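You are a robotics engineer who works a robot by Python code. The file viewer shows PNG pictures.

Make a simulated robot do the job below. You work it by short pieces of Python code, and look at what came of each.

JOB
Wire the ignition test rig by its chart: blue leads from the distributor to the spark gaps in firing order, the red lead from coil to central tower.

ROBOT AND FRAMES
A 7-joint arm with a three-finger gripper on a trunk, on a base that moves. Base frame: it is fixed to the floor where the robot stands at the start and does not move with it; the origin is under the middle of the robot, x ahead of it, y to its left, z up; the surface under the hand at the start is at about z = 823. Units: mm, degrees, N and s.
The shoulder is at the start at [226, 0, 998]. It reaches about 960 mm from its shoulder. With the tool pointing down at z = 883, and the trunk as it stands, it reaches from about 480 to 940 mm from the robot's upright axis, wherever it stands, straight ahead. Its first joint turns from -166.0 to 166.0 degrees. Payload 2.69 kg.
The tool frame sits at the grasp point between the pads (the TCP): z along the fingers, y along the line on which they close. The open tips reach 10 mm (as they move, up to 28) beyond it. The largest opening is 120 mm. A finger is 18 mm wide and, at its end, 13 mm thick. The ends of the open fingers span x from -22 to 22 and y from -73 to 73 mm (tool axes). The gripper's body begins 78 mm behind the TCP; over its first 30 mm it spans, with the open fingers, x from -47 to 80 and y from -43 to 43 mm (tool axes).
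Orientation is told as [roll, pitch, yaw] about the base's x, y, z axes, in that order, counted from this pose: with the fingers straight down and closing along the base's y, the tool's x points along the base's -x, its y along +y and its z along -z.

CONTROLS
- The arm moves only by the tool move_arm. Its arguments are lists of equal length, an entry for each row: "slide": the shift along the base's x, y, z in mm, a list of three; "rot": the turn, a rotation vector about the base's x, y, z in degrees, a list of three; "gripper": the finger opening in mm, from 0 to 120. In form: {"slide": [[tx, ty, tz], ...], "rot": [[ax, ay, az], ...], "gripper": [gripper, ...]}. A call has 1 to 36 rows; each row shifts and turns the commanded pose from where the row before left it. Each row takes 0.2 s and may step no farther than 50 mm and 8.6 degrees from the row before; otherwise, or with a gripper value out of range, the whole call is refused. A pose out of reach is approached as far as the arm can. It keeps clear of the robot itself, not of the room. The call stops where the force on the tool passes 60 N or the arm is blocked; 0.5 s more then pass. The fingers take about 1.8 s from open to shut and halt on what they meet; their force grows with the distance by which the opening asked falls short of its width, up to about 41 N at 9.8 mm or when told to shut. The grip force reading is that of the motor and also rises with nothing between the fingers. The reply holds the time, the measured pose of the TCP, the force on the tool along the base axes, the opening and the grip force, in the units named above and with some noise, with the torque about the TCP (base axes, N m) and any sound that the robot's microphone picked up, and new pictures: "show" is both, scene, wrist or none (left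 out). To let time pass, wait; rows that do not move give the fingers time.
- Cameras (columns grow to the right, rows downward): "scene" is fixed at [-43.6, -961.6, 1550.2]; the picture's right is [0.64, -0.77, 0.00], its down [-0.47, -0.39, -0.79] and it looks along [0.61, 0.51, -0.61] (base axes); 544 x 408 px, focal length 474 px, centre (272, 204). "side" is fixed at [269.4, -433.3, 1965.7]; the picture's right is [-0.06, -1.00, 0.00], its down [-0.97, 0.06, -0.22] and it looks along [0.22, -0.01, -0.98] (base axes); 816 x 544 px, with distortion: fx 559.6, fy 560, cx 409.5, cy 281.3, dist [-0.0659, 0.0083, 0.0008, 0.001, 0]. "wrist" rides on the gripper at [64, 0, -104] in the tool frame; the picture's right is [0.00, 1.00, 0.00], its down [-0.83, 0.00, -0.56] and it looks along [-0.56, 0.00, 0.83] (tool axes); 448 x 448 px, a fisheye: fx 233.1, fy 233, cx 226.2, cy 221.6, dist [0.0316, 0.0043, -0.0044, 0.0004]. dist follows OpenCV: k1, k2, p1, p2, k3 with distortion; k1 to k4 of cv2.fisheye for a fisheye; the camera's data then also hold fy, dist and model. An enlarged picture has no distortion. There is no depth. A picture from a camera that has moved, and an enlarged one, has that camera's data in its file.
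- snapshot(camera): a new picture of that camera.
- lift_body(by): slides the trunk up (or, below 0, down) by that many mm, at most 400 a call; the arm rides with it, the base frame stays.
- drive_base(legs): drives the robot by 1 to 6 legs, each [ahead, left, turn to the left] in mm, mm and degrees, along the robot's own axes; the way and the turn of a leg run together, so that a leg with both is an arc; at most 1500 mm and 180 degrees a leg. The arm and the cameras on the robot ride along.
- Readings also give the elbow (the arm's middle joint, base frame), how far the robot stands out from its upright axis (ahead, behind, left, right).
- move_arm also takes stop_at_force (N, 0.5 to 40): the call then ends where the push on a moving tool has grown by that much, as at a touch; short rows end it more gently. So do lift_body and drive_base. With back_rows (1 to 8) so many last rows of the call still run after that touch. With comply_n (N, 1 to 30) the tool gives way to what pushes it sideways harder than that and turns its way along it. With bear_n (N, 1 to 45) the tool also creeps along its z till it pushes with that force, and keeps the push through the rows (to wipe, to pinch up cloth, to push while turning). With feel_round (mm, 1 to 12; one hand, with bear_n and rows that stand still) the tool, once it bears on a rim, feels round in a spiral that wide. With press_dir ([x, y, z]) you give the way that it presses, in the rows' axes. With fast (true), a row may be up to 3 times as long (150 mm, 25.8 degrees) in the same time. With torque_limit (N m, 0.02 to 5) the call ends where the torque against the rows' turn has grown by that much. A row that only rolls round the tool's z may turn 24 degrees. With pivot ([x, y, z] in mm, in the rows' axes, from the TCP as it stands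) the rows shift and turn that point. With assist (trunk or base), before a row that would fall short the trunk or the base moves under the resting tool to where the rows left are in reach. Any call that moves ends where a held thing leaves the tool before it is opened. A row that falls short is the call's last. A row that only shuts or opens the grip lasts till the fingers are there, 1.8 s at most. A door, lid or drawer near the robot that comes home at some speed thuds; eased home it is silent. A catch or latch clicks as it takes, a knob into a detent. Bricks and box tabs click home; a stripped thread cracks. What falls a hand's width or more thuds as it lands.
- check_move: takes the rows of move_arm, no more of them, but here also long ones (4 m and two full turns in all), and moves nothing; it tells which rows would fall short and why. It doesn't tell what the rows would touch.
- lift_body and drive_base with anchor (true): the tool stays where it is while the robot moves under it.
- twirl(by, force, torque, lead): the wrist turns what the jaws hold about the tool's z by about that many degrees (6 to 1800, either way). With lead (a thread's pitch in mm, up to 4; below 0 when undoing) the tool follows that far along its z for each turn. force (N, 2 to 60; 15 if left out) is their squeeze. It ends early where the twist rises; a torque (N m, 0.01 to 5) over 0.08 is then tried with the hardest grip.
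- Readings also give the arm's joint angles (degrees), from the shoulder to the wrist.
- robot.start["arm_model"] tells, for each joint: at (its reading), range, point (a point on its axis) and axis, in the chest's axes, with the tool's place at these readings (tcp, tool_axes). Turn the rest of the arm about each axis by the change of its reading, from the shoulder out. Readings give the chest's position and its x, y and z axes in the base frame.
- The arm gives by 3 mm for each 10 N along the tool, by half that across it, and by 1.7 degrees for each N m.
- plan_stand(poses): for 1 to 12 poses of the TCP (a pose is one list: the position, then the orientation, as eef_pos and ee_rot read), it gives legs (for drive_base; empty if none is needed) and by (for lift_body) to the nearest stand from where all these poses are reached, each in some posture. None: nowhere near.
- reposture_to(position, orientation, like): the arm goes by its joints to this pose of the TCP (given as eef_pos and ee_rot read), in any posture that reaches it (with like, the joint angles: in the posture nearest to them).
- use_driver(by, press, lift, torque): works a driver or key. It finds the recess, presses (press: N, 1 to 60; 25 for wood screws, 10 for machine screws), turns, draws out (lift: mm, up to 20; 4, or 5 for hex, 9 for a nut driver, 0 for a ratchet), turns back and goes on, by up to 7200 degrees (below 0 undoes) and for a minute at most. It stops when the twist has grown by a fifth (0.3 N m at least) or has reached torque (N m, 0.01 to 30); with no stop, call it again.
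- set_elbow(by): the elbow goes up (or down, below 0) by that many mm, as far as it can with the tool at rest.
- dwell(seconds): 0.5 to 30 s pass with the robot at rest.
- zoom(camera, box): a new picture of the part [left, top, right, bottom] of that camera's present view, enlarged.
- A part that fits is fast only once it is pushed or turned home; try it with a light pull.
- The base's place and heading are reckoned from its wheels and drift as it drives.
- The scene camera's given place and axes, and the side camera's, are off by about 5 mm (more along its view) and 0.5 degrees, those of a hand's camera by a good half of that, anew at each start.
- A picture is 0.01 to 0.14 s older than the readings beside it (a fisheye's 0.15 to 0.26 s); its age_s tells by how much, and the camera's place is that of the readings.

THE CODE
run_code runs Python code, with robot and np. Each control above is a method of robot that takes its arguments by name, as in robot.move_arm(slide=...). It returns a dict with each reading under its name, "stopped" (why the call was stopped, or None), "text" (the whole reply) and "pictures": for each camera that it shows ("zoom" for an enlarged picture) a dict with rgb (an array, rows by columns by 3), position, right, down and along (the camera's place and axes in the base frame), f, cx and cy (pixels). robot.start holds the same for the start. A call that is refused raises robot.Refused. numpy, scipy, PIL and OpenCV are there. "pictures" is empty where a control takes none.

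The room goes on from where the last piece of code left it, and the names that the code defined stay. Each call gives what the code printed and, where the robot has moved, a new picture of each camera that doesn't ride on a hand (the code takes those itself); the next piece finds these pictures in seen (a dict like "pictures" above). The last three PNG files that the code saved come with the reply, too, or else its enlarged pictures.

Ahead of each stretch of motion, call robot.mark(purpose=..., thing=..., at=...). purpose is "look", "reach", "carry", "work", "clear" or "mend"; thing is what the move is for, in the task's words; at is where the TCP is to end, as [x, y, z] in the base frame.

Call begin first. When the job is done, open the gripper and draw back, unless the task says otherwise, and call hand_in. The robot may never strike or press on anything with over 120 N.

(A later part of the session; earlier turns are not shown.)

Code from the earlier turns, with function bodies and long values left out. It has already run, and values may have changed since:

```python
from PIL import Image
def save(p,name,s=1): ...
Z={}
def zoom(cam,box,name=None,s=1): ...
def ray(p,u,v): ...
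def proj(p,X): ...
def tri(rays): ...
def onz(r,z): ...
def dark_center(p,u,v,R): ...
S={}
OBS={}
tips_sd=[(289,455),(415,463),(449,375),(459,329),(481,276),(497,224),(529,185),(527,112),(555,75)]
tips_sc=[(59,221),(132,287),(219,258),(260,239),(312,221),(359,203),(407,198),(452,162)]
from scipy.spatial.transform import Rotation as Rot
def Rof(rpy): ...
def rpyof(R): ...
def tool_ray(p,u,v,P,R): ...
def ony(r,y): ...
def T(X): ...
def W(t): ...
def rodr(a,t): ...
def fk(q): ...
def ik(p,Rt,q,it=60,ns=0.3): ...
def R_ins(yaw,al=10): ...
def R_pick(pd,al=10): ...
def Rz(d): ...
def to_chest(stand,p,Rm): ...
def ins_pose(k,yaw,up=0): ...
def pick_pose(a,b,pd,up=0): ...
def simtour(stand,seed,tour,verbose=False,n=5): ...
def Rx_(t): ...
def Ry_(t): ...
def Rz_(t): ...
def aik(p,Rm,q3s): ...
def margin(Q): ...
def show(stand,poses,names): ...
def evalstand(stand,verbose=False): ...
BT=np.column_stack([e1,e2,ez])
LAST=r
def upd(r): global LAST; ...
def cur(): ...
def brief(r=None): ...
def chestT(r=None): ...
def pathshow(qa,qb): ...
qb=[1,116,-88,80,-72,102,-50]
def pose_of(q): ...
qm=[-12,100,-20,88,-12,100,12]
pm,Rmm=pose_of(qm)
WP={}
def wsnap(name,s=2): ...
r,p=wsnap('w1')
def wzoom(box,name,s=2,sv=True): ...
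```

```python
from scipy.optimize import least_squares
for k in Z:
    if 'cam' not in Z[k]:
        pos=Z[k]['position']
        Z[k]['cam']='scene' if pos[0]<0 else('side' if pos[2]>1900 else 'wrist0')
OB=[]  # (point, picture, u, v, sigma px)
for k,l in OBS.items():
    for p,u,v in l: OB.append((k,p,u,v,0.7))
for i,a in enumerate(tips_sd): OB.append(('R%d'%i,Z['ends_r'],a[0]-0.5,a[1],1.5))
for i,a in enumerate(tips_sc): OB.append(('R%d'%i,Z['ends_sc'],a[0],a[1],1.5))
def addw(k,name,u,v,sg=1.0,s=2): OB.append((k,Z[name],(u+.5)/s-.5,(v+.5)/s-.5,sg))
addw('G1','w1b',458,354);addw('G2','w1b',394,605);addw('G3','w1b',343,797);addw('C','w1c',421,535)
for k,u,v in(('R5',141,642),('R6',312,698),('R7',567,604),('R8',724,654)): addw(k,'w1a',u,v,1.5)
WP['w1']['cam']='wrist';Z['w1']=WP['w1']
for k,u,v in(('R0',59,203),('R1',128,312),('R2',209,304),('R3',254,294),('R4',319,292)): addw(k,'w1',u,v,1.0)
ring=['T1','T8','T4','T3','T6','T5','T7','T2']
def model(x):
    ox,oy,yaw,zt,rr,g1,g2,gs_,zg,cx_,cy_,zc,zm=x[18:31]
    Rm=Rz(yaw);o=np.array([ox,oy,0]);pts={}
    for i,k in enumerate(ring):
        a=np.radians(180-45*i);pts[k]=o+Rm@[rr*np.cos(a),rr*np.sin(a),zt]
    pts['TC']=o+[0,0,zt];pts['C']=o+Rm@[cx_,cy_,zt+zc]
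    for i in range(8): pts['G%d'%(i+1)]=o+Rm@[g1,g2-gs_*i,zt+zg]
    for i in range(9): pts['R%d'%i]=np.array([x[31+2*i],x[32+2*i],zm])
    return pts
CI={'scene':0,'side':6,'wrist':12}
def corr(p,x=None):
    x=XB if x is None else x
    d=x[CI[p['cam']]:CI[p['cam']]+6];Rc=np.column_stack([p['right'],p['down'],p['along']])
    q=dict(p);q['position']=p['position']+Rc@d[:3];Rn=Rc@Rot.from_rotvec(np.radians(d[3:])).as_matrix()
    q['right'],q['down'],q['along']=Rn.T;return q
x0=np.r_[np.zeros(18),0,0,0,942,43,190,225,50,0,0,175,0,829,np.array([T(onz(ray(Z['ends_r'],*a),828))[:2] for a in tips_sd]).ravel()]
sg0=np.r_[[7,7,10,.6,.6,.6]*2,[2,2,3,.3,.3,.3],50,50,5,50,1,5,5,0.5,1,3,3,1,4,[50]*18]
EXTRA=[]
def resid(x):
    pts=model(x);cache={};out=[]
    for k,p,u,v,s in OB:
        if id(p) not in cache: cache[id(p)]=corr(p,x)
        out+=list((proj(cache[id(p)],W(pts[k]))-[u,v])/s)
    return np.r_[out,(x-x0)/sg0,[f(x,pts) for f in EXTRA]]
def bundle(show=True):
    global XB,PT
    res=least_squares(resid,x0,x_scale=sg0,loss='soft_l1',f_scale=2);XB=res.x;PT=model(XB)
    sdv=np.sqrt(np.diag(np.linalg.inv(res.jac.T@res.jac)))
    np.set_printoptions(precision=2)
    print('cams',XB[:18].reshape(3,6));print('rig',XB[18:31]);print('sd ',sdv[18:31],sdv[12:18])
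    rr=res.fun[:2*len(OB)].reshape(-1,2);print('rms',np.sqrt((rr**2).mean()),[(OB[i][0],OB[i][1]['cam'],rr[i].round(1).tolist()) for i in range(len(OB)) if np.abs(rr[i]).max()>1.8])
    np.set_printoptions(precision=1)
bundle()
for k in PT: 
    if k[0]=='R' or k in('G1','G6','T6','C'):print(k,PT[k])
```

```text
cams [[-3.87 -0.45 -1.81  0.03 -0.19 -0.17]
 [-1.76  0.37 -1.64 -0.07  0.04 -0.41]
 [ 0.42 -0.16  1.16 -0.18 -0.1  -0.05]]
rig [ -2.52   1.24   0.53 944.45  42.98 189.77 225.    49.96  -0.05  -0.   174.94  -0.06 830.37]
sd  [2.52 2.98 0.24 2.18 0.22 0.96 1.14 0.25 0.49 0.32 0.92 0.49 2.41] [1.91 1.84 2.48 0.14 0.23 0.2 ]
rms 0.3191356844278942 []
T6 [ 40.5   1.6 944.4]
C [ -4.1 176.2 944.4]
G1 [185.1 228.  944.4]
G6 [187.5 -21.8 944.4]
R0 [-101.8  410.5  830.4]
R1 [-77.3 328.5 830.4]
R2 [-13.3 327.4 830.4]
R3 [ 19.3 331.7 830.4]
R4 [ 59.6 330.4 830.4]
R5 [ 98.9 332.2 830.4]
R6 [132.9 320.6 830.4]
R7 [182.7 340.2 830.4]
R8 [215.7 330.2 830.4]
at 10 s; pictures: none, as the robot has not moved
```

```python
def pxT(name,u,v,z,s=2):
    return T(onz(ray(corr(Z[name]),(u+.5)/s-.5,(v+.5)/s-.5),z))
for nm,uv in (('shL',(273,627)),('shR',(347,627)),('cyL',(269,457)),('cyR',(350,455)),('reL',(283,377)),('reR',(335,376)),('tip',(312,699)),('pinL',(296,680)),('pinR',(328,680))):
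    print(nm,pxT('w1a',*uv,830.4))
from scipy.interpolate import PchipInterpolator
def path_rows(wps,v=45.,w=8.0,grip=None,start=None,ease=True,nmin=1):
    """wps: list of (pos, R or None) in the table frame; smooth curve through them"""
    p0,Ra=start or cur()
    Ps=[np.array(p0,float)];Rs=[Ra]
    for p,Rm in wps: Ps.append(np.array(p,float));Rs.append(Rs[-1] if Rm is None else Rm)
    rvs=[Rot.from_matrix(Rs[i+1]@Rs[i].T).as_rotvec() for i in range(len(wps))]
    seg=[max(np.linalg.norm(Ps[i+1]-Ps[i])/v,np.degrees(np.linalg.norm(rvs[i]))/w,1e-3) for i in range(len(wps))]
    tt=np.r_[0,np.cumsum(seg)];f=PchipInterpolator(tt,np.array(Ps))
    def at(t):
        i=min(np.searchsorted(tt,t,'right')-1,len(wps)-1);u=(t-tt[i])/seg[i]
        return f(t),Rot.from_rotvec(rvs[i]*u).as_matrix()@Rs[i]
    n=max(nmin,int(np.ceil(tt[-1])))
    while True:
        if ease and n>=4:
            wt=np.ones(n);wt[0]=0.6;wt[-1]=0.45;wt[-2]=0.8
        else: wt=np.ones(n)
        ts=np.r_[0,np.cumsum(wt)]/wt.sum()*tt[-1];ps=[at(t) for t in ts]
        sl=[BT@(ps[i+1][0]-ps[i][0]) for i in range(n)]
        ro=[BT@np.degrees(Rot.from_matrix(ps[i+1][1]@ps[i][1].T).as_rotvec()) for i in range(n)]
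        if max(map(np.linalg.norm,sl))<=min(49.5,v*1.1) and max(map(np.linalg.norm,ro))<=min(8.5,w*1.07): break
        n+=1
    g=GRIP if grip is None else grip
    gl=[float(g(ts[i+1]/tt[-1])) if callable(g) else float(g) for i in range(n)]
    return dict(slide=[s.round(3).tolist() for s in sl],rot=[x.round(4).tolist() for x in ro],gripper=gl),ps
GRIP=120
def go(wps,v=45.,w=8.0,grip=None,hold=0,start=None,**kw):
    global GRIP
    rows,ps=path_rows(wps,v,w,grip,start)
    for _ in range(hold):
        rows['slide'].append([0,0,0]);rows['rot'].append([0,0,0]);rows['gripper'].append(rows['gripper'][-1])
    n=len(rows['slide'])
    for i in range(0,n,36):
        part={k:x[i:i+36] for k,x in rows.items()}
        r=upd(robot.move_arm(**part,**kw));GRIP=part['gripper'][-1]
        if r['stopped']: break
    brief();return r
def chk(wps,v=45.,w=8.0):
    rows,ps=path_rows(wps,v,w)
    if len(rows['slide'])>36:
        rows,ps=path_rows(wps,49,8.5,ease=False)
    print(len(rows['slide']),robot.check_move(**{k:x[:36] for k,x in rows.items()})['text'])
def mark(purpose,thing,p): robot.mark(purpose=purpose,thing=thing,at=W(p).round(1).tolist())
```

```text
shL [125.4 335.4 830.4]
shR [140.  335.4 830.4]
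cyL [125.4 366.8 830.4]
cyR [140.  367.2 830.4]
reL [128.1 379.8 830.4]
reR [137.1 380.  830.4]
tip [133.1 320.2 830.4]
pinL [129.8 324.3 830.4]
pinR [136.3 324.3 830.4]
at 10 s; pictures: none, as the robot has not moved
```

```python
ZG=854.8
def grasp_pose(sh,pd,up=0,back=28.5):
    Rm=R_pick(pd);p=np.array([np.cos(np.radians(pd)),np.sin(np.radians(pd)),0])
    return np.array([sh[0],sh[1],ZG+up])-back*p,Rm
mark('reach','first blue lead, right plug',grasp_pose((132.7,335.4),-90)[0])
go([grasp_pose((132.7,335.4),-90,22)],v=16,grip=26)
wzoom([156,130,296,300],'w2a')
```

```text
t 11.4 T [130.6 364.5 877. ] z [-0.002, -0.177, -0.984] x [-0.001, 0.984, -0.177] F [-0.5  0.6  0. ] open 25.5 0.1 q [  3. 109. -94.  89. -78.  94. -45.] el [-144.  171. 1116.] stop None
    joints allow a turn about the tool's z of: [220.0, -120.0]
at 11 s; pictures: scene, side, w2a.png
```

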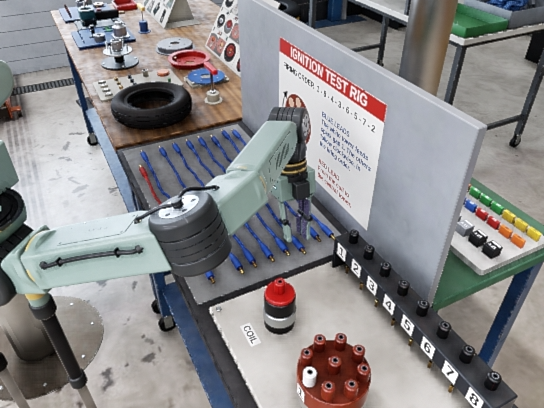

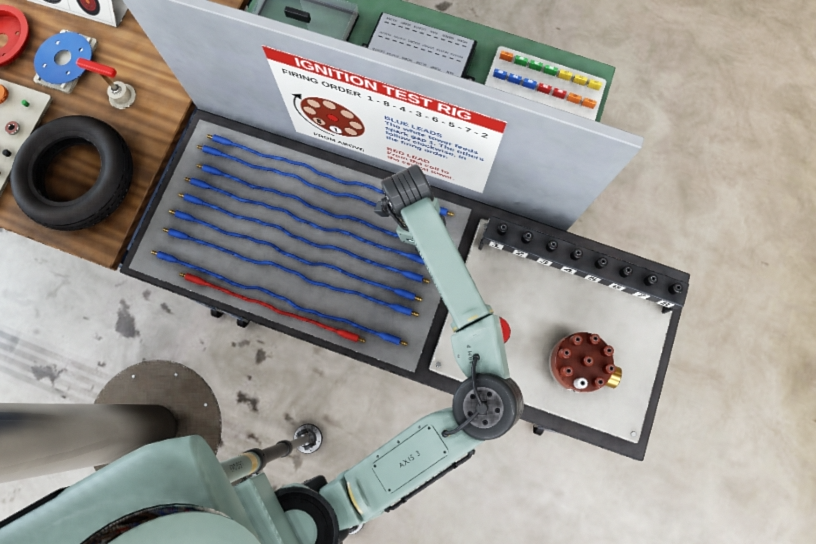

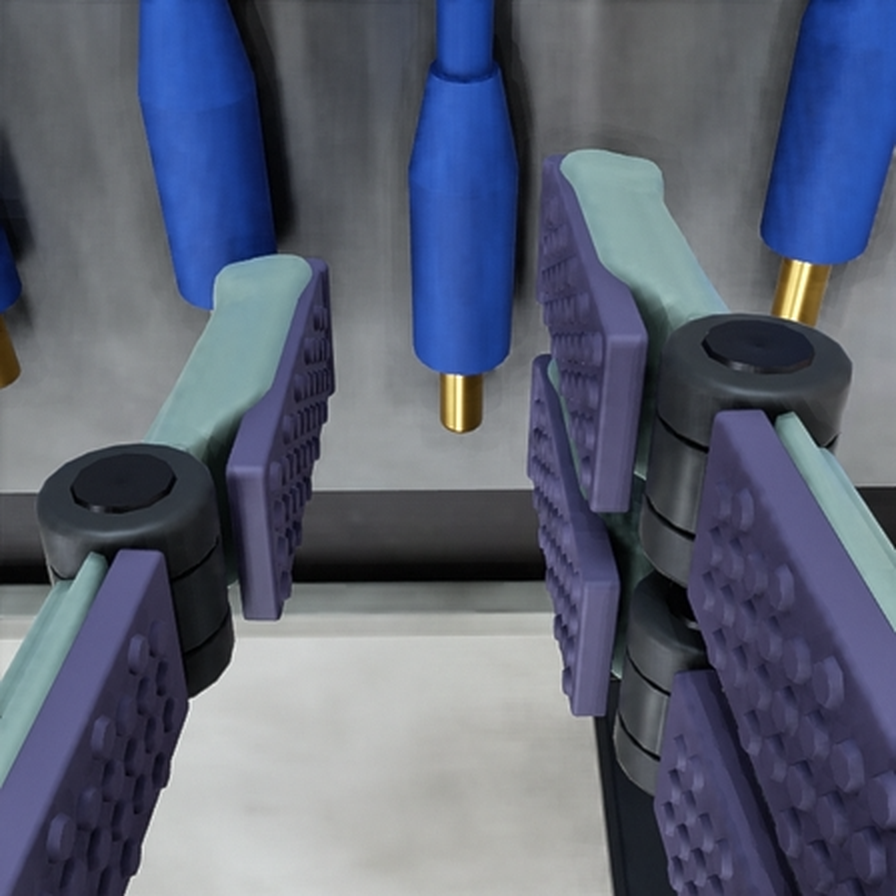

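```python
def toolray(name,u,v,s=2,x=None):
    p=Z[name];return tool_ray(corr(p,x),(u+.5)/s-.5,(v+.5)/s-.5,p['P'],p['R'])
pads=[((327,262),9,-1,0),((335,392),-9,-1,0),((545,157),22,1,0),((537,300),4,1,0),((532,358),-4,1,0),((528,475),-22,1,0),((272,465),9,-1,1),((280,618),-9,-1,1),((605,335),22,1,1),((592,512),4,1,1),((585,582),-4,1,1),((575,715),-22,1,1)]
def onx(r,x): o,d=r; return o+d*(x-o[0])/d[0]
for uv,x,sgn,b in pads: print(x,sgn,b,onx(toolray('w2a',*uv),x))
addw('R6','w2a',461,431,1.5)
bundle()
for nm,uv in (('shL',(415,358)),('shR',(510,358)),('cyL',(409,175)),('cyR',(518,172)),('reL',(430,70)),('reR',(499,68)),('tip',(461,431))):
    print(nm,pxT('w2a',*uv,XB[30]))
```

```text
9 -1 0 [  9.  -13.6  30.2]
-9 -1 0 [ -9.  -13.5  29.5]
22 1 0 [22.  12.7 30.8]
4 1 0 [ 4.  12.6 30.1]
-4 1 0 [-4.  12.3 29.8]
-22 1 0 [-22.   12.5  29.5]
9 -1 1 [  9.  -14.4 -16. ]
-9 -1 1 [ -9.  -15.1 -16. ]
22 1 1 [ 22.   14.6 -15.9]
4 1 1 [  4.   14.8 -16.1]
-4 1 1 [ -4.   14.6 -16.4]
-22 1 1 [-22.   14.9 -16.3]
cams [[-4.81  0.18 -7.34  0.02 -0.1  -0.21]
 [-1.61  1.61 -7.92 -0.01  0.03 -0.38]
 [ 0.67 -0.05  0.44 -0.01  0.07  0.09]]
rig [ -2.72  -1.08   0.5  943.26  43.27 191.09 226.43  50.28   0.13   0.05 176.21  -0.39 827.63]
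sd  [2.55 3.05 0.24 2.17 0.23 1.01 1.2  0.26 0.49 0.32 0.96 0.49 2.4 ] [1.93 1.84 2.45 0.15 0.22 0.19]
rms 0.6117192252084233 [('R6', 'wrist', [0.5, -2.3]), ('R6', 'wrist', [-0.7, 5.2])]
shL [127.7 339.8 827.6]
shR [142.2 339.8 827.6]
cyL [127.4 370.5 827.6]
cyR [142.  371.  827.6]
reL [130.3 385.  827.6]
reR [139.  385.3 827.6]
tip [134.9 325.  827.6]
at 11 s; pictures: none, as the robot has not moved
```

```python
wzoom([156,130,296,300],'w2b')
np.set_printoptions(precision=2)
for k in('w1a','w2a','w2b'):
    p=Z[k];Rt=p['R'];print(k,p['age_s'],Rt.T@(p['position']-p['P']),(Rt.T@p['along']).round(4).tolist(),(Rt.T@p['right']).round(4).tolist(),p['f'],p['cx'],p['cy'],T(p['position']))
print(np.abs(Z['w2a']['rgb'].astype(int)-Z['w2b']['rgb']).mean())
```

```text
w1a 0.189 [  63.58   -2.2  -103.64] [-0.5561, 0.0016, 0.831] [0.0045, 1.0, 0.0012] 623.4 159.8 539.9 [ 134.01  441.8  1071.1 ]
w2a 0.189 [  65.46    1.03 -103.43] [-0.5559, 0.0028, 0.8312] [0.0035, 0.9999, -0.0011] 571.3 224.4 242.7 [131.74 447.25 967.2 ]
w2b 0.189 [  65.46    1.03 -103.43] [-0.5559, 0.0028, 0.8312] [0.0035, 0.9999, -0.0011] 571.3 224.4 242.7 [131.74 447.25 967.2 ]
3.852552349064626
at 11 s; pictures: w2b.png
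```

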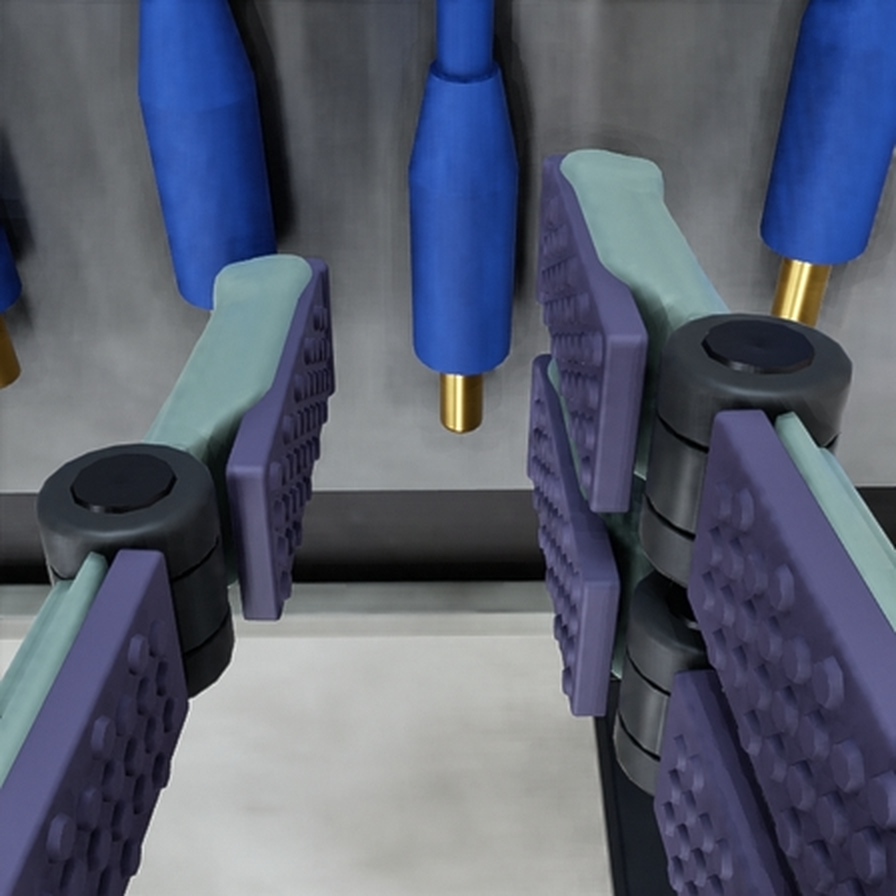

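```python
r,p=wsnap('w2');p['cam']='wrist';Z['w2']=p
print(T(p['position']),p['age_s'])
for nm,a,b in(('w1a',(310,627),(578,522)),('w2a',(462,358),(815,245))):
    A=T(onz(ray(Z[nm],a[0]/2-.25,a[1]/2-.25),830.4));B=T(onz(ray(Z[nm],b[0]/2-.25,b[1]/2-.25),830.4));print(nm,A,B,B-A)
o,d=ray(Z['w2a'],230.2,215.2);print('tip in raw should be',proj(p,o+100*d)*2+.5)
o,d=ray(Z['w1a'],155.7,349);print('tip in raw1 should be',proj(Z['w1'],o+100*d)*2+.5)
x,Rx=pose_of(LAST['joint angles']);print('fk',x,Rx[:,2],cur()[0],LAST['chest position'])
```

```text
[131.74 447.25 967.2 ] 0.189
w1a [132.79 336.58 830.4 ] [182.92 356.87 830.4 ] [50.14 20.29  0.  ]
w2a [133.9  341.95 830.4 ] [182.45 361.77 830.4 ] [48.55 19.82  0.  ]
tip in raw should be [457.61 421.28]
tip in raw1 should be [449.95 304.78]
fk [131.97 364.14 876.51] [-0.   -0.18 -0.98] [130.6 364.5 877. ] [50.3, -165.0, 997.6]
at 11 s; pictures: w2.png
```

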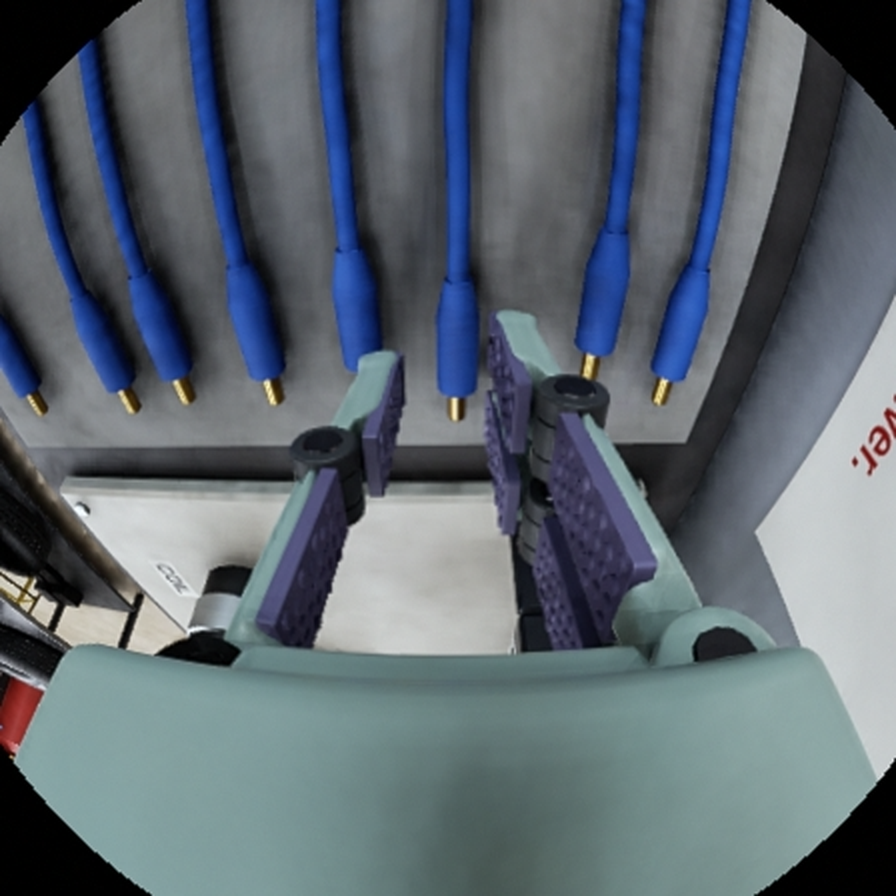

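```python
OB.pop()
upd(robot.dwell(seconds=0.5));brief()
p=wzoom([156,130,296,300],'w2a');Rt=p['R'];print(p['age_s'],Rt.T@(p['position']-p['P']),(Rt.T@p['along']).round(4).tolist(),(Rt.T@p['right']).round(4).tolist(),T(p['position']))
print('fk',pose_of(LAST['joint angles'])[0],LAST['chest position'])
```

```text
t 11.9 T [130.6 364.5 877.2] z [0.0, -0.177, -0.984] x [-0.001, 0.984, -0.177] F [-0.34 -0.47 -0.2 ] open 25.5 0.1 q [  3. 109. -94.  89. -78.  94. -45.] el [-144.  171. 1116.] stop None
    mean force: [-0.08, -0.08, -0.03]
0.2 [  65.38    1.02 -103.41] [-0.5554, 0.0023, 0.8316] [0.0035, 0.9999, -0.0004] [131.56 447.17 967.4 ]
fk [131.43 364.56 876.47] [50.2, -164.9, 997.7]
at 12 s; pictures: scene, side, w2a.png
```

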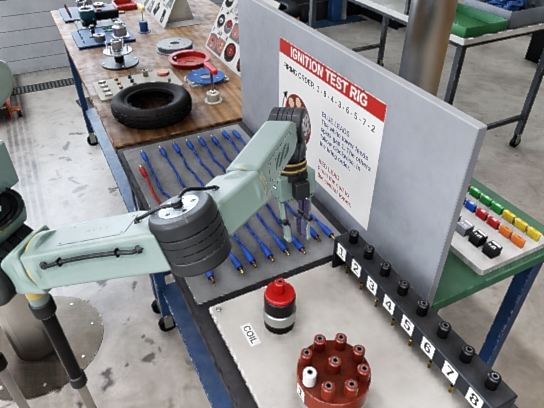

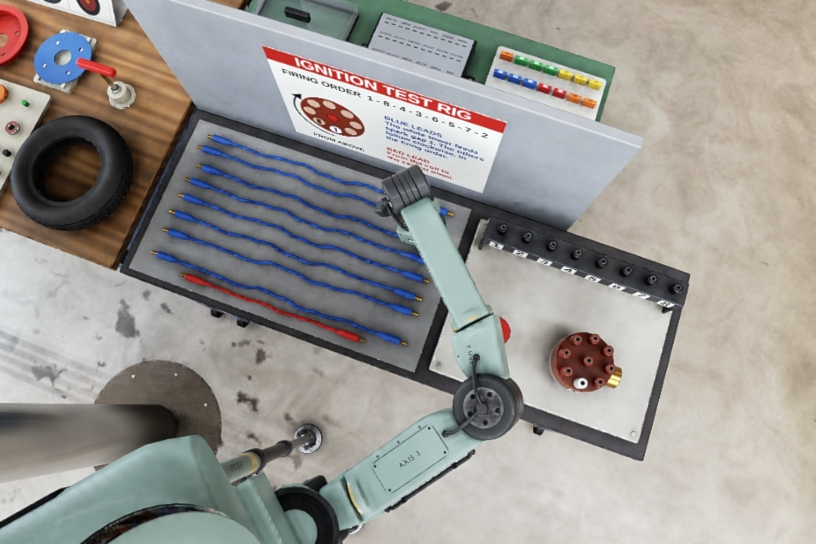

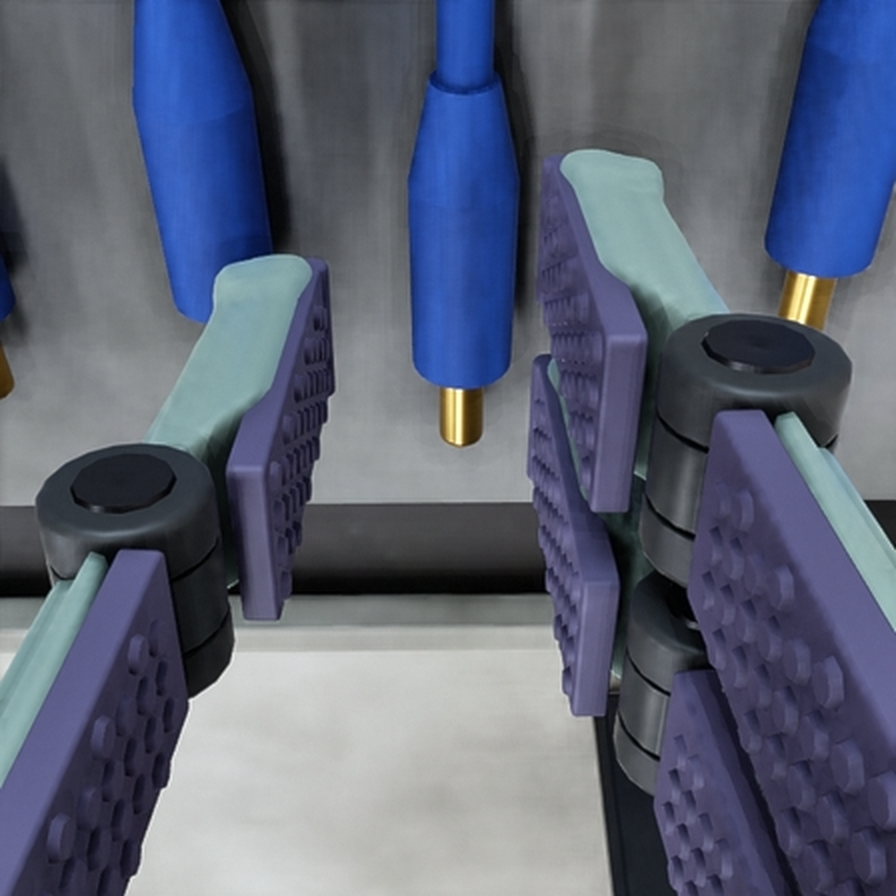

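```python
r,p=wsnap('w2',0);p['cam']='wrist';Z['w2']=p
for k in('w1','w1a','w1b','w1c'): Z[k]['view']=0
for k in('w2','w2a'): Z[k]['view']=1
VSG=[[2,2,2,.3,.3,.3],[.3,.3,.3,.08,.08,.08]]
MOUNT_P=np.array([65.3,0.8,-103.5])
PADOB=[(Z['w2a'],(u+.5)/2-.5,(v+.5)/2-.5,x,sgn,b) for (u,v),x,sgn,b in pads]
NB=len(x0)
def corr(p,x=None,view=True):
    x=XB if x is None else x
    d=x[CI[p['cam']]:CI[p['cam']]+6].copy()
    if view and 'view' in p and len(x)>=NB+4+6*p['view']+6: d=d+x[NB+4+6*p['view']:NB+10+6*p['view']]
    Rc=np.column_stack([p['right'],p['down'],p['along']])
    q=dict(p);q['position']=p['position']+Rc@d[:3];Rn=Rc@Rot.from_rotvec(np.radians(d[3:])).as_matrix()
    q['right'],q['down'],q['along']=Rn.T;return q
def bundle():
    global XB,PT
    xx=np.r_[x0,27.3,46,12.75,14.7,np.zeros(6*len(VSG))];ss=np.r_[sg0,0.7,3,0.5,1.5,np.ravel(VSG)]
    def resid(x):
        pts=model(x);cache={};out=[]
        for k,p,u,v,s in OB:
            if id(p) not in cache: cache[id(p)]=corr(p,x)
            out+=list((proj(cache[id(p)],W(pts[k]))-[u,v])/s)
        L,pl,y0,y1=x[NB:NB+4];q=corr(PADOB[0][0],x,False)
        for p,u,v,a,sgn,b in PADOB:
            out+=list((proj(q,p['P']+p['R']@[a,sgn*(y1 if b else y0),L-b*pl])-[u,v])/2.0)
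        return np.r_[out,(x-xx)/ss,[f(x,pts) for f in EXTRA]]
    res=least_squares(resid,xx,x_scale=ss,loss='soft_l1',f_scale=2);XB=res.x;PT=model(XB)
    sdv=np.sqrt(np.diag(np.linalg.inv(res.jac.T@res.jac)))
    np.set_printoptions(precision=2)
    print('cams',XB[:18].reshape(3,6));print('rig',XB[18:31]);print('sd ',sdv[18:31],sdv[12:18]);print('pad',XB[NB:NB+4],'views',XB[NB+4:].reshape(-1,6))
    rr=res.fun[:2*len(OB)].reshape(-1,2);print('rms',np.sqrt((rr**2).mean()),[(OB[i][0],OB[i][1]['cam'],rr[i].round(1).tolist()) for i in range(len(OB)) if np.abs(rr[i]).max()>1.8],'pads',np.abs(res.fun[2*len(OB):2*len(OB)+24]).max())
    np.set_printoptions(precision=1)
addw('R6','w2a',461,444,1.5)
save(p,'w2.png',2)
im=Image.fromarray(p['rgb']).crop((0,150,360,240)).resize((1440,360),Image.LANCZOS);im.save('w2.png')
```

```text
at 12 s; pictures: w2.png
```

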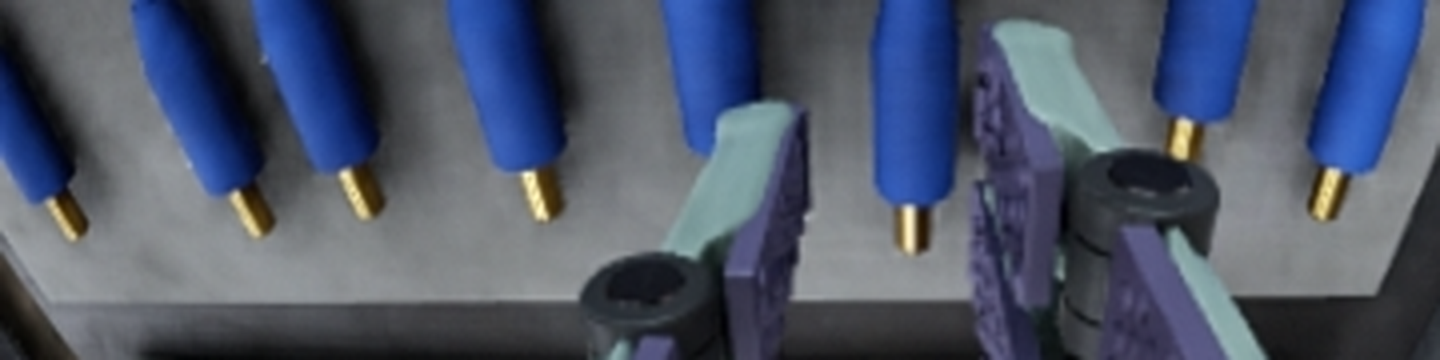

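```python
for k,u,v in(('R1',79,237),('R2',261,234),('R3',371,215),('R4',546,218),('R8',1322,217)): OB.append((k,Z['w2'],(u+.5)/4-.5,150+(v+.5)/4-.5,0.7))
bundle()
for nm,uv in (('shL',(414,370)),('shR',(511,370)),('cyL',(408,190)),('cyR',(520,188)),('reL',(429,85)),('reR',(500,82)),('tip',(461,444))):
    print(nm,pxT('w2a',*uv,XB[30]))
print(PT['G6'],PT['T6'])
```

```text
cams [[-3.5  -2.05 -0.75  0.04 -0.21 -0.21]
 [-3.01 -0.7  -2.49 -0.04  0.02 -0.46]
 [ 0.16  0.94  0.63 -0.21  0.14  0.08]]
rig [ -1.2    3.12   0.58 944.83  43.   189.9  225.14  49.99   0.02   0.03 175.07  -0.15 830.7 ]
sd  [1.65 2.36 0.25 1.41 0.22 0.93 1.11 0.24 0.49 0.32 0.9  0.5  1.49] [0.46 0.71 1.3  0.22 0.2  0.18]
pad [27.43 45.51 12.82 14.6 ] views [[ 1.06 -2.35 -1.44  0.04 -0.14 -0.14]
 [-0.02  0.04  0.05 -0.01  0.    0.01]]
rms 0.3281696816487964 [] pads 1.4152108985950633
shL [127.2 337.6 830.7]
shR [142.  337.7 830.7]
cyL [126.9 368.1 830.7]
cyR [141.9 368.4 830.7]
reL [129.8 382.7 830.7]
reR [138.7 383.1 830.7]
tip [134.5 322.5 830.7]
[188.9 -19.8 944.9] [ 41.8   3.5 944.8]
at 12 s; pictures: none, as the robot has not moved
```

```python
def meanF(r=None):
    r=r or LAST
    return BT.T@np.array(r.get('mean force',r['force']))
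g,Rg=grasp_pose((134.55,337.6),-90);g[2]=854.0
go([(g+[0,0,12],Rg),(g,Rg)],v=7,grip=22,hold=3)
print(meanF())
wzoom([156,160,296,300],'w3a')
```

```text
t 13.7 T [135.6 364.6 853.4] z [0.002, -0.174, -0.985] x [-0.001, 0.985, -0.174] F [0.8 0.  1.4] open 21.7 0.1 q [  2. 108. -95.  89. -79.  93. -44.] el [-141.  173. 1105.] stop None
    mean force: [0.56, 0.28, 1.7]
    joints allow a turn about the tool's z of: [220.0, -120.0]
[0.4 0.5 1.7]
at 14 s; pictures: scene, side, w3a.png
```

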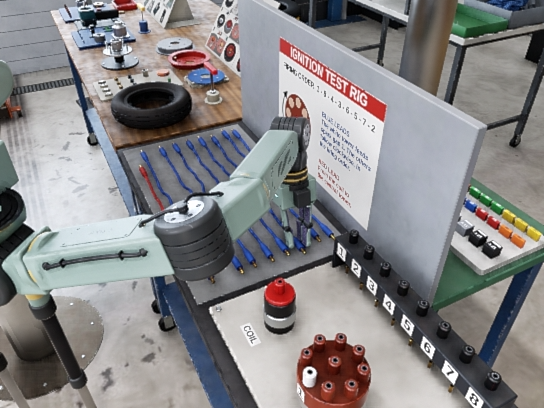

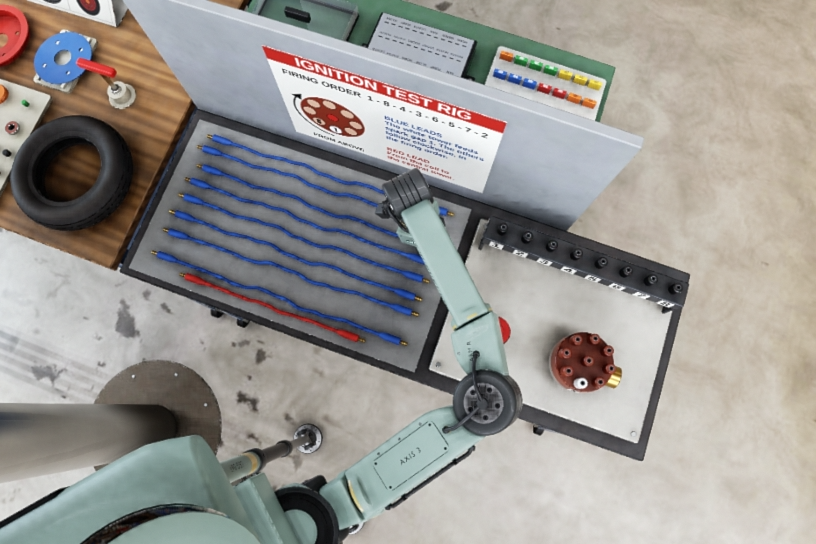

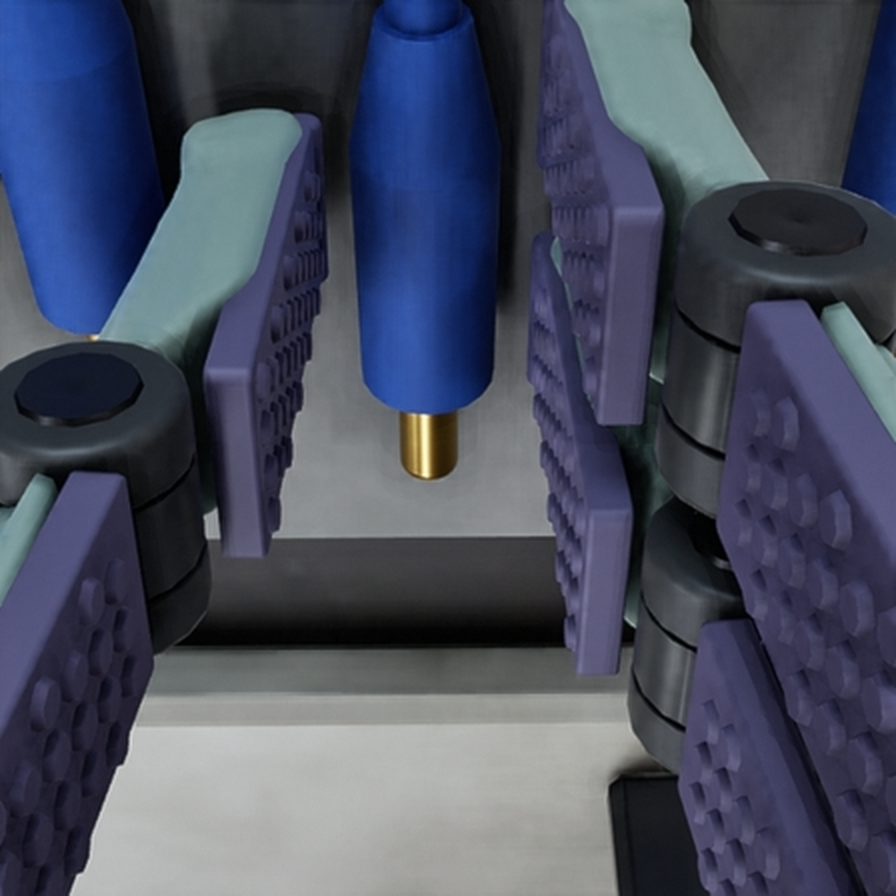

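```python
for nm,uv in (('shL',(364,385)),('shR',(493,383)),('tip',(429,477))):
    print(nm,pxT('w3a',*uv,830.4))
CMD=(np.array([135.15,365.8,853.5]),Rg)
def go(wps,v=45.,w=8.0,grip=None,hold=0,quiet=False,**kw):
    global GRIP,CMD
    rows,ps=path_rows(wps,v,w,grip,CMD)
    for _ in range(hold):
        rows['slide'].append([0,0,0]);rows['rot'].append([0,0,0]);rows['gripper'].append(rows['gripper'][-1])
    n=len(rows['slide'])
    for i in range(0,n,36):
        part={k:x[i:i+36] for k,x in rows.items()}
        r=upd(robot.move_arm(**part,**kw));GRIP=part['gripper'][-1]
        if r['stopped']: break
    CMD=cur() if (r['stopped'] or 'bear_n' in kw) else ps[-1]
    if not quiet: brief();print('    meas-cmd',cur()[0]-CMD[0],np.degrees(Rot.from_matrix(cur()[1]@CMD[1].T).as_rotvec()))
    return r
def brief(r=None):
    r=r or LAST
    p=T(r['eef_pos']);Rm=BT.T@Rof(r['ee_rot'])
    print('t',r['clock'],'T',p,'F',meanF(r),'open',r['opening'],r['gripper_force'],'q',np.array(r['joint angles']).round().astype(int).tolist(),'el',T(r['elbow']).round().astype(int).tolist(),'stop',r['stopped'])
    for l in r['text'].split('\n'):
        if l.split(':')[0] not in('clock','eef_pos','ee_rot','force','torque','opening','gripper_force','joint angles','elbow','trunk travel left (down, up)','robot x, y, heading','stands out','chest position','chest axes','mean force',"joints allow a turn about the tool's z of"): print('   ',l)
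go([(CMD[0]+[-0.3,1.3,0.1],None)],grip=0,hold=3)
wzoom([156,140,296,280],'w4a')
```

```text
shL [126.5 334.6 830.4]
shR [141.3 335.  830.4]
tip [133.9 319.  830.4]
t 14.6 T [135.6 365.5 854.4] F [ 1.9 -1.4  2.2] open 14.9 38.5 q [2, 108, -95, 89, -79, 93, -44] el [-139, 174, 1104] stop None
    meas-cmd [ 0.8 -1.6  0.8] [0.1 0.2 0. ]
at 15 s; pictures: scene, side, w4a.png
```

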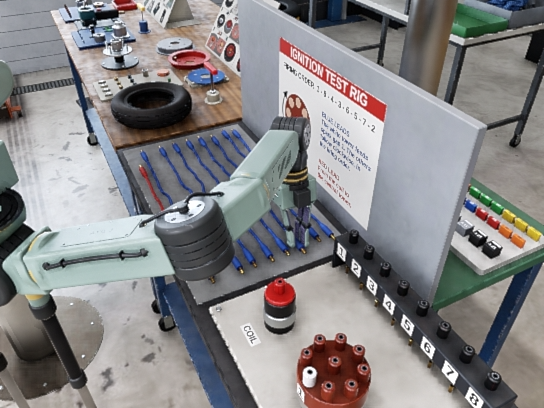

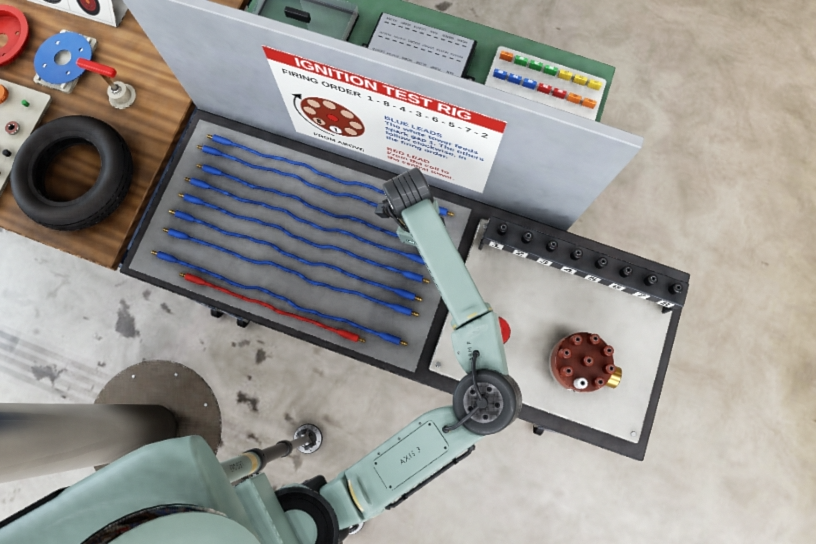

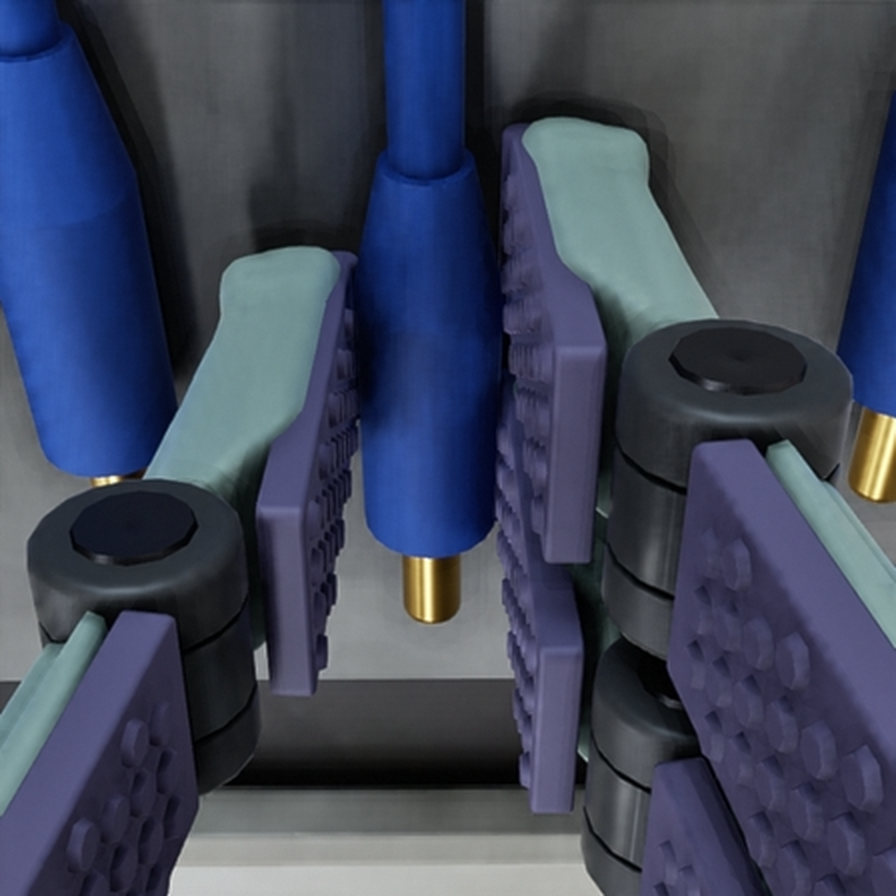

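```python
_p=Z['w2a'];_q=corr(_p,None,False)
CT=_p['R'].T@(_q['position']-_p['P']);RCT=_p['R'].T@np.column_stack([_q['right'],_q['down'],_q['along']])
print(CT,RCT.round(4).tolist())
def tray(p,u,v,s=2):
    u=(u+.5)/s-.5;v=(v+.5)/s-.5
    d=RCT@np.array([(u-p['cx'])/p['f'],(v-p['cy'])/p['f'],1]);return CT,d/np.linalg.norm(d)
def tproj(p,X,s=2):
    d=RCT.T@(np.array(X)-CT);return (np.array([p['cx']+p['f']*d[0]/d[2],p['cy']+p['f']*d[1]/d[2]])+.5)*s-.5
a10=np.radians(10)
NN=np.array([np.sin(a10),0,np.cos(a10)]);PP=np.array([-np.cos(a10),0,np.sin(a10)]);YY=np.array([0,1.,0])
def onn(r,c): o,d=r; return o+d*(c-o@NN)/(d@NN)
def pyn(X): return np.array([X@PP,X[1],X@NN])
for nm,uv in (('shL',(366,527)),('shR',(496,525)),('tip',(432,621)),('pinL',(404,602)),('pinR',(461,602)),('reL',(377,160)),('reR',(474,156))):
    print(nm,pyn(onn(tray(Z['w4a'],*uv),23.4)))
for uv,x in (((355,256),9),((505,128),22)): print(pyn(onx(tray(Z['w4a'],*uv),x)))
def hold_pose(k,yaw,up,tip=None):
    """TCP pose with the pin tip 'up' mm above socket k"""
    tip=TIP if tip is None else tip
    Rm=R_ins(yaw);return PT[k]+[0,0,up]-Rm@tip,Rm
TIP=45*PP+23.4*NN
def slerp(Ra,Rb,u): return Rot.from_rotvec(Rot.from_matrix(Rb@Ra.T).as_rotvec()*u).as_matrix()@Ra
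def simpath(wps,v=45,w=8):
    rows,ps=path_rows(wps,v,w,None,CMD);c,Rh=chestT();q=np.array(LAST['joint angles'],float)
    for i,(p,Rm) in enumerate(ps):
        q,err,pts=ik(Rh.T@(p-c),Rh.T@Rm,q,14,0.1)
        if i%2==0 or i==len(ps)-1: print(i,p.round(),'tip',(p+Rm@TIP).round(),'wr',(p-235*Rm[:,2]).round(),q.round(),round(err),'el',(Rh@pts[3]+c).round())
    print(len(rows['slide']),robot.check_move(**{k:x[:36] for k,x in rows.items()})['text'])
pG,RG=hold_pose('G6',0,22)
Ra=CMD[1]
wps=[(CMD[0]+[0,-3,40],slerp(Ra,RG,0.03)),(np.array([125,290,990]),slerp(Ra,RG,0.3)),(np.array([120,130,1035]),slerp(Ra,RG,0.7)),(np.array([135,10,1035]),RG),(pG,RG)]
simpath(wps,35)
```

```text
[  64.3    1.2 -103.4] [[0.0036, -0.8296, -0.5584], [0.9999, 0.0012, 0.0047], [-0.0032, -0.5584, 0.8296]]
shL [28.9 -7.6 23.4]
shR [28.6  7.2 23.4]
tip [44.8 -0.1 23.4]
pinL [41.4 -3.5 23.4]
pinR [41.4  3.4 23.4]
reL [-17.3  -4.8  23.4]
reR [-17.8   4.   23.4]
[-4.2 -7.6 27.9]
[-17.1   7.   29.9]
0 [135. 367. 854.] tip [135. 322. 830.] wr [ 135.  408. 1085.] [  2. 107. -94.  89. -80.  93. -44.] 0 el [-140.  173. 1100.]
2 [135. 361. 908.] tip [133. 318. 881.] wr [ 120.  385. 1141.] [  6. 109. -87.  90. -78.  94. -41.] 0 el [-159.  156. 1115.]
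4 [129. 325. 962.] tip [126. 288. 929.] wr [  77.  317. 1191.] [ 18. 107. -77.  95. -78.  90. -34.] 0 el [-208.  108. 1113.]
6 [124. 279. 996.] tip [122. 248. 956.] wr [  33.  246. 1209.] [ 28. 103. -69. 100. -80.  84. -28.] 0 el [-259.   67. 1091.]
8 [ 122.  228. 1017.] tip [122. 204. 972.] wr [  -9.  180. 1206.] [ 37.  97. -64. 104. -83.  77. -23.] 0 el [-308.   39. 1058.]
10 [ 120.  170. 1031.] tip [124. 154. 984.] wr [ -48.  119. 1187.] [ 44.  90. -61. 106. -87.  69. -19.] 0 el [-352.   23. 1017.]
12 [ 120.  115. 1035.] tip [130. 105. 986.] wr [ -78.   71. 1153.] [ 50.  83. -60. 107. -92.  61. -13.] 0 el [-386.   18.  971.]
14 [ 125.   59. 1035.] tip [142.  55. 987.] wr [ -95.   33. 1113.] [ 53.  76. -61. 107. -99.  51.  -7.] 0 el [-406.   23.  927.]
16 [ 136.    7. 1035.] tip [159.   7. 990.] wr [ -95.    7. 1076.] [  53.   70.  -61.  104. -107.   42.    2.] 0 el [-406.   32.  892.]
18 [ 166.  -20. 1012.] tip [189. -20. 967.] wr [ -66.  -20. 1053.] [  50.   70.  -62.   96. -104.   39.   -5.] 0 el [-385.   34.  891.]
18 every row is in reach
at 15 s; pictures: scene, side
```

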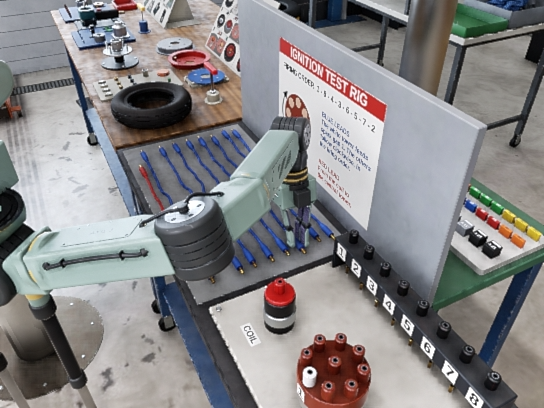

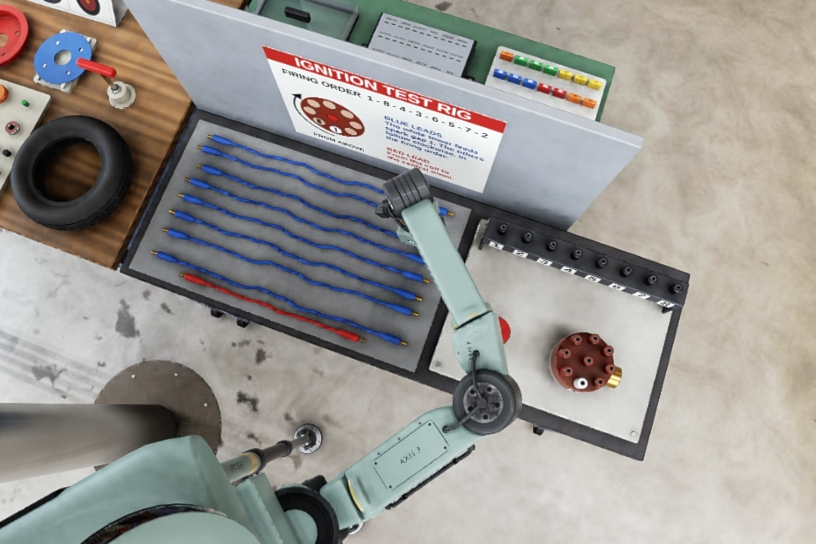

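```python
pG,RG=hold_pose('G6',20,16)
wps=[(CMD[0]+[0,-3,40],slerp(Ra,RG,0.03)),(np.array([126,290,975]),slerp(Ra,RG,0.3)),(np.array([122,130,1020]),slerp(Ra,RG,0.7)),(np.array([135,5,1025]),slerp(Ra,RG,0.95)),(pG,RG)]
rows,ps=path_rows(wps,35,8,None,CMD);print(robot.check_move(**rows)['text'])
mark('carry','blue lead to spark gap 6',hold_pose('G6',20,-15)[0])
go(wps,v=35,hold=2)
wzoom([156,140,296,280],'w5a')
```

```text
every row is in reach
t 18.4 T [ 167.6  -29.1 1004.7] F [ 0.6  0.1 -0.4] open 14.9 40.3 q [44, 73, -58, 76, -64, 52, -48] el [-355, 32, 911] stop None
    meas-cmd [ 0.6 -1.3 -1.2] [-0.1 -0.   0.3]
at 18 s; pictures: scene, side, w5a.png
```

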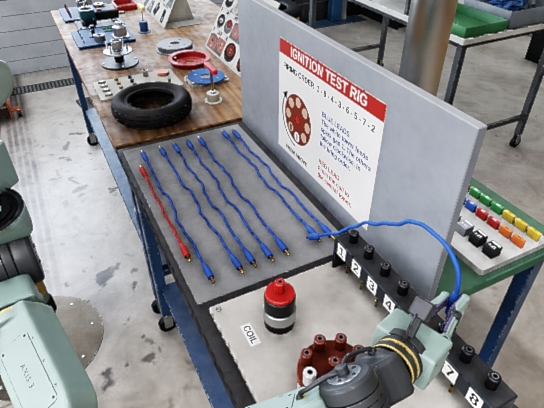

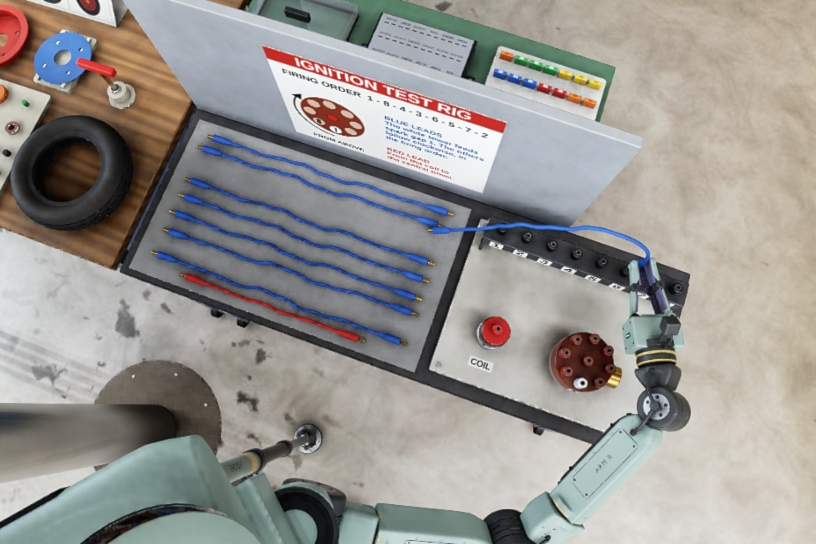

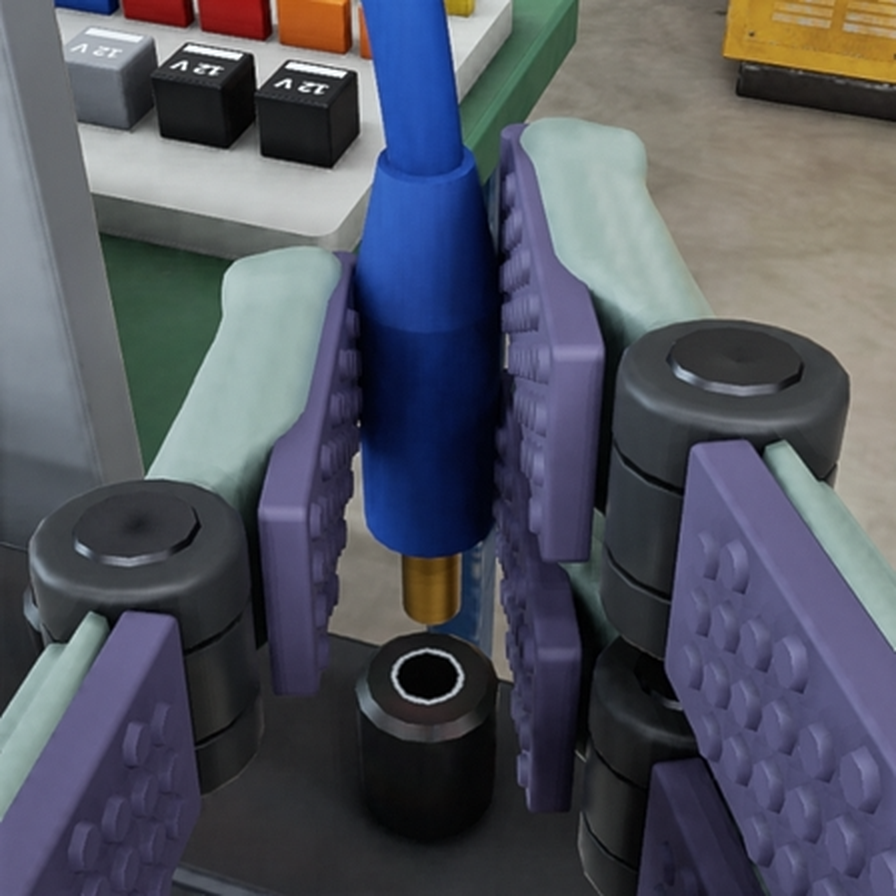

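```python
def onp(r,c): o,d=r; return o+d*(c-o@PP)/(d@PP)
h=cur()[0][2]-PT['G6'][2];print('h',h)
for c in (h-2,h,h+2): print(c,pyn(onp(tray(Z['w5a'],428,676),c)))
wzoom([191,215,261,275],'w5b')
zoom('side',[390,180,500,260],'f6_sd');zoom('scene',[280,205,360,265],'f6_sc',1.5)
```

```text
h 59.845119440897065
57.845119440897065 [57.8 -0.7 25.7]
59.845119440897065 [59.8 -0.8 27.3]
61.845119440897065 [61.8 -0.8 29. ]
at 18 s; pictures: w5b.png, f6_sd.png, f6_sc.png
```

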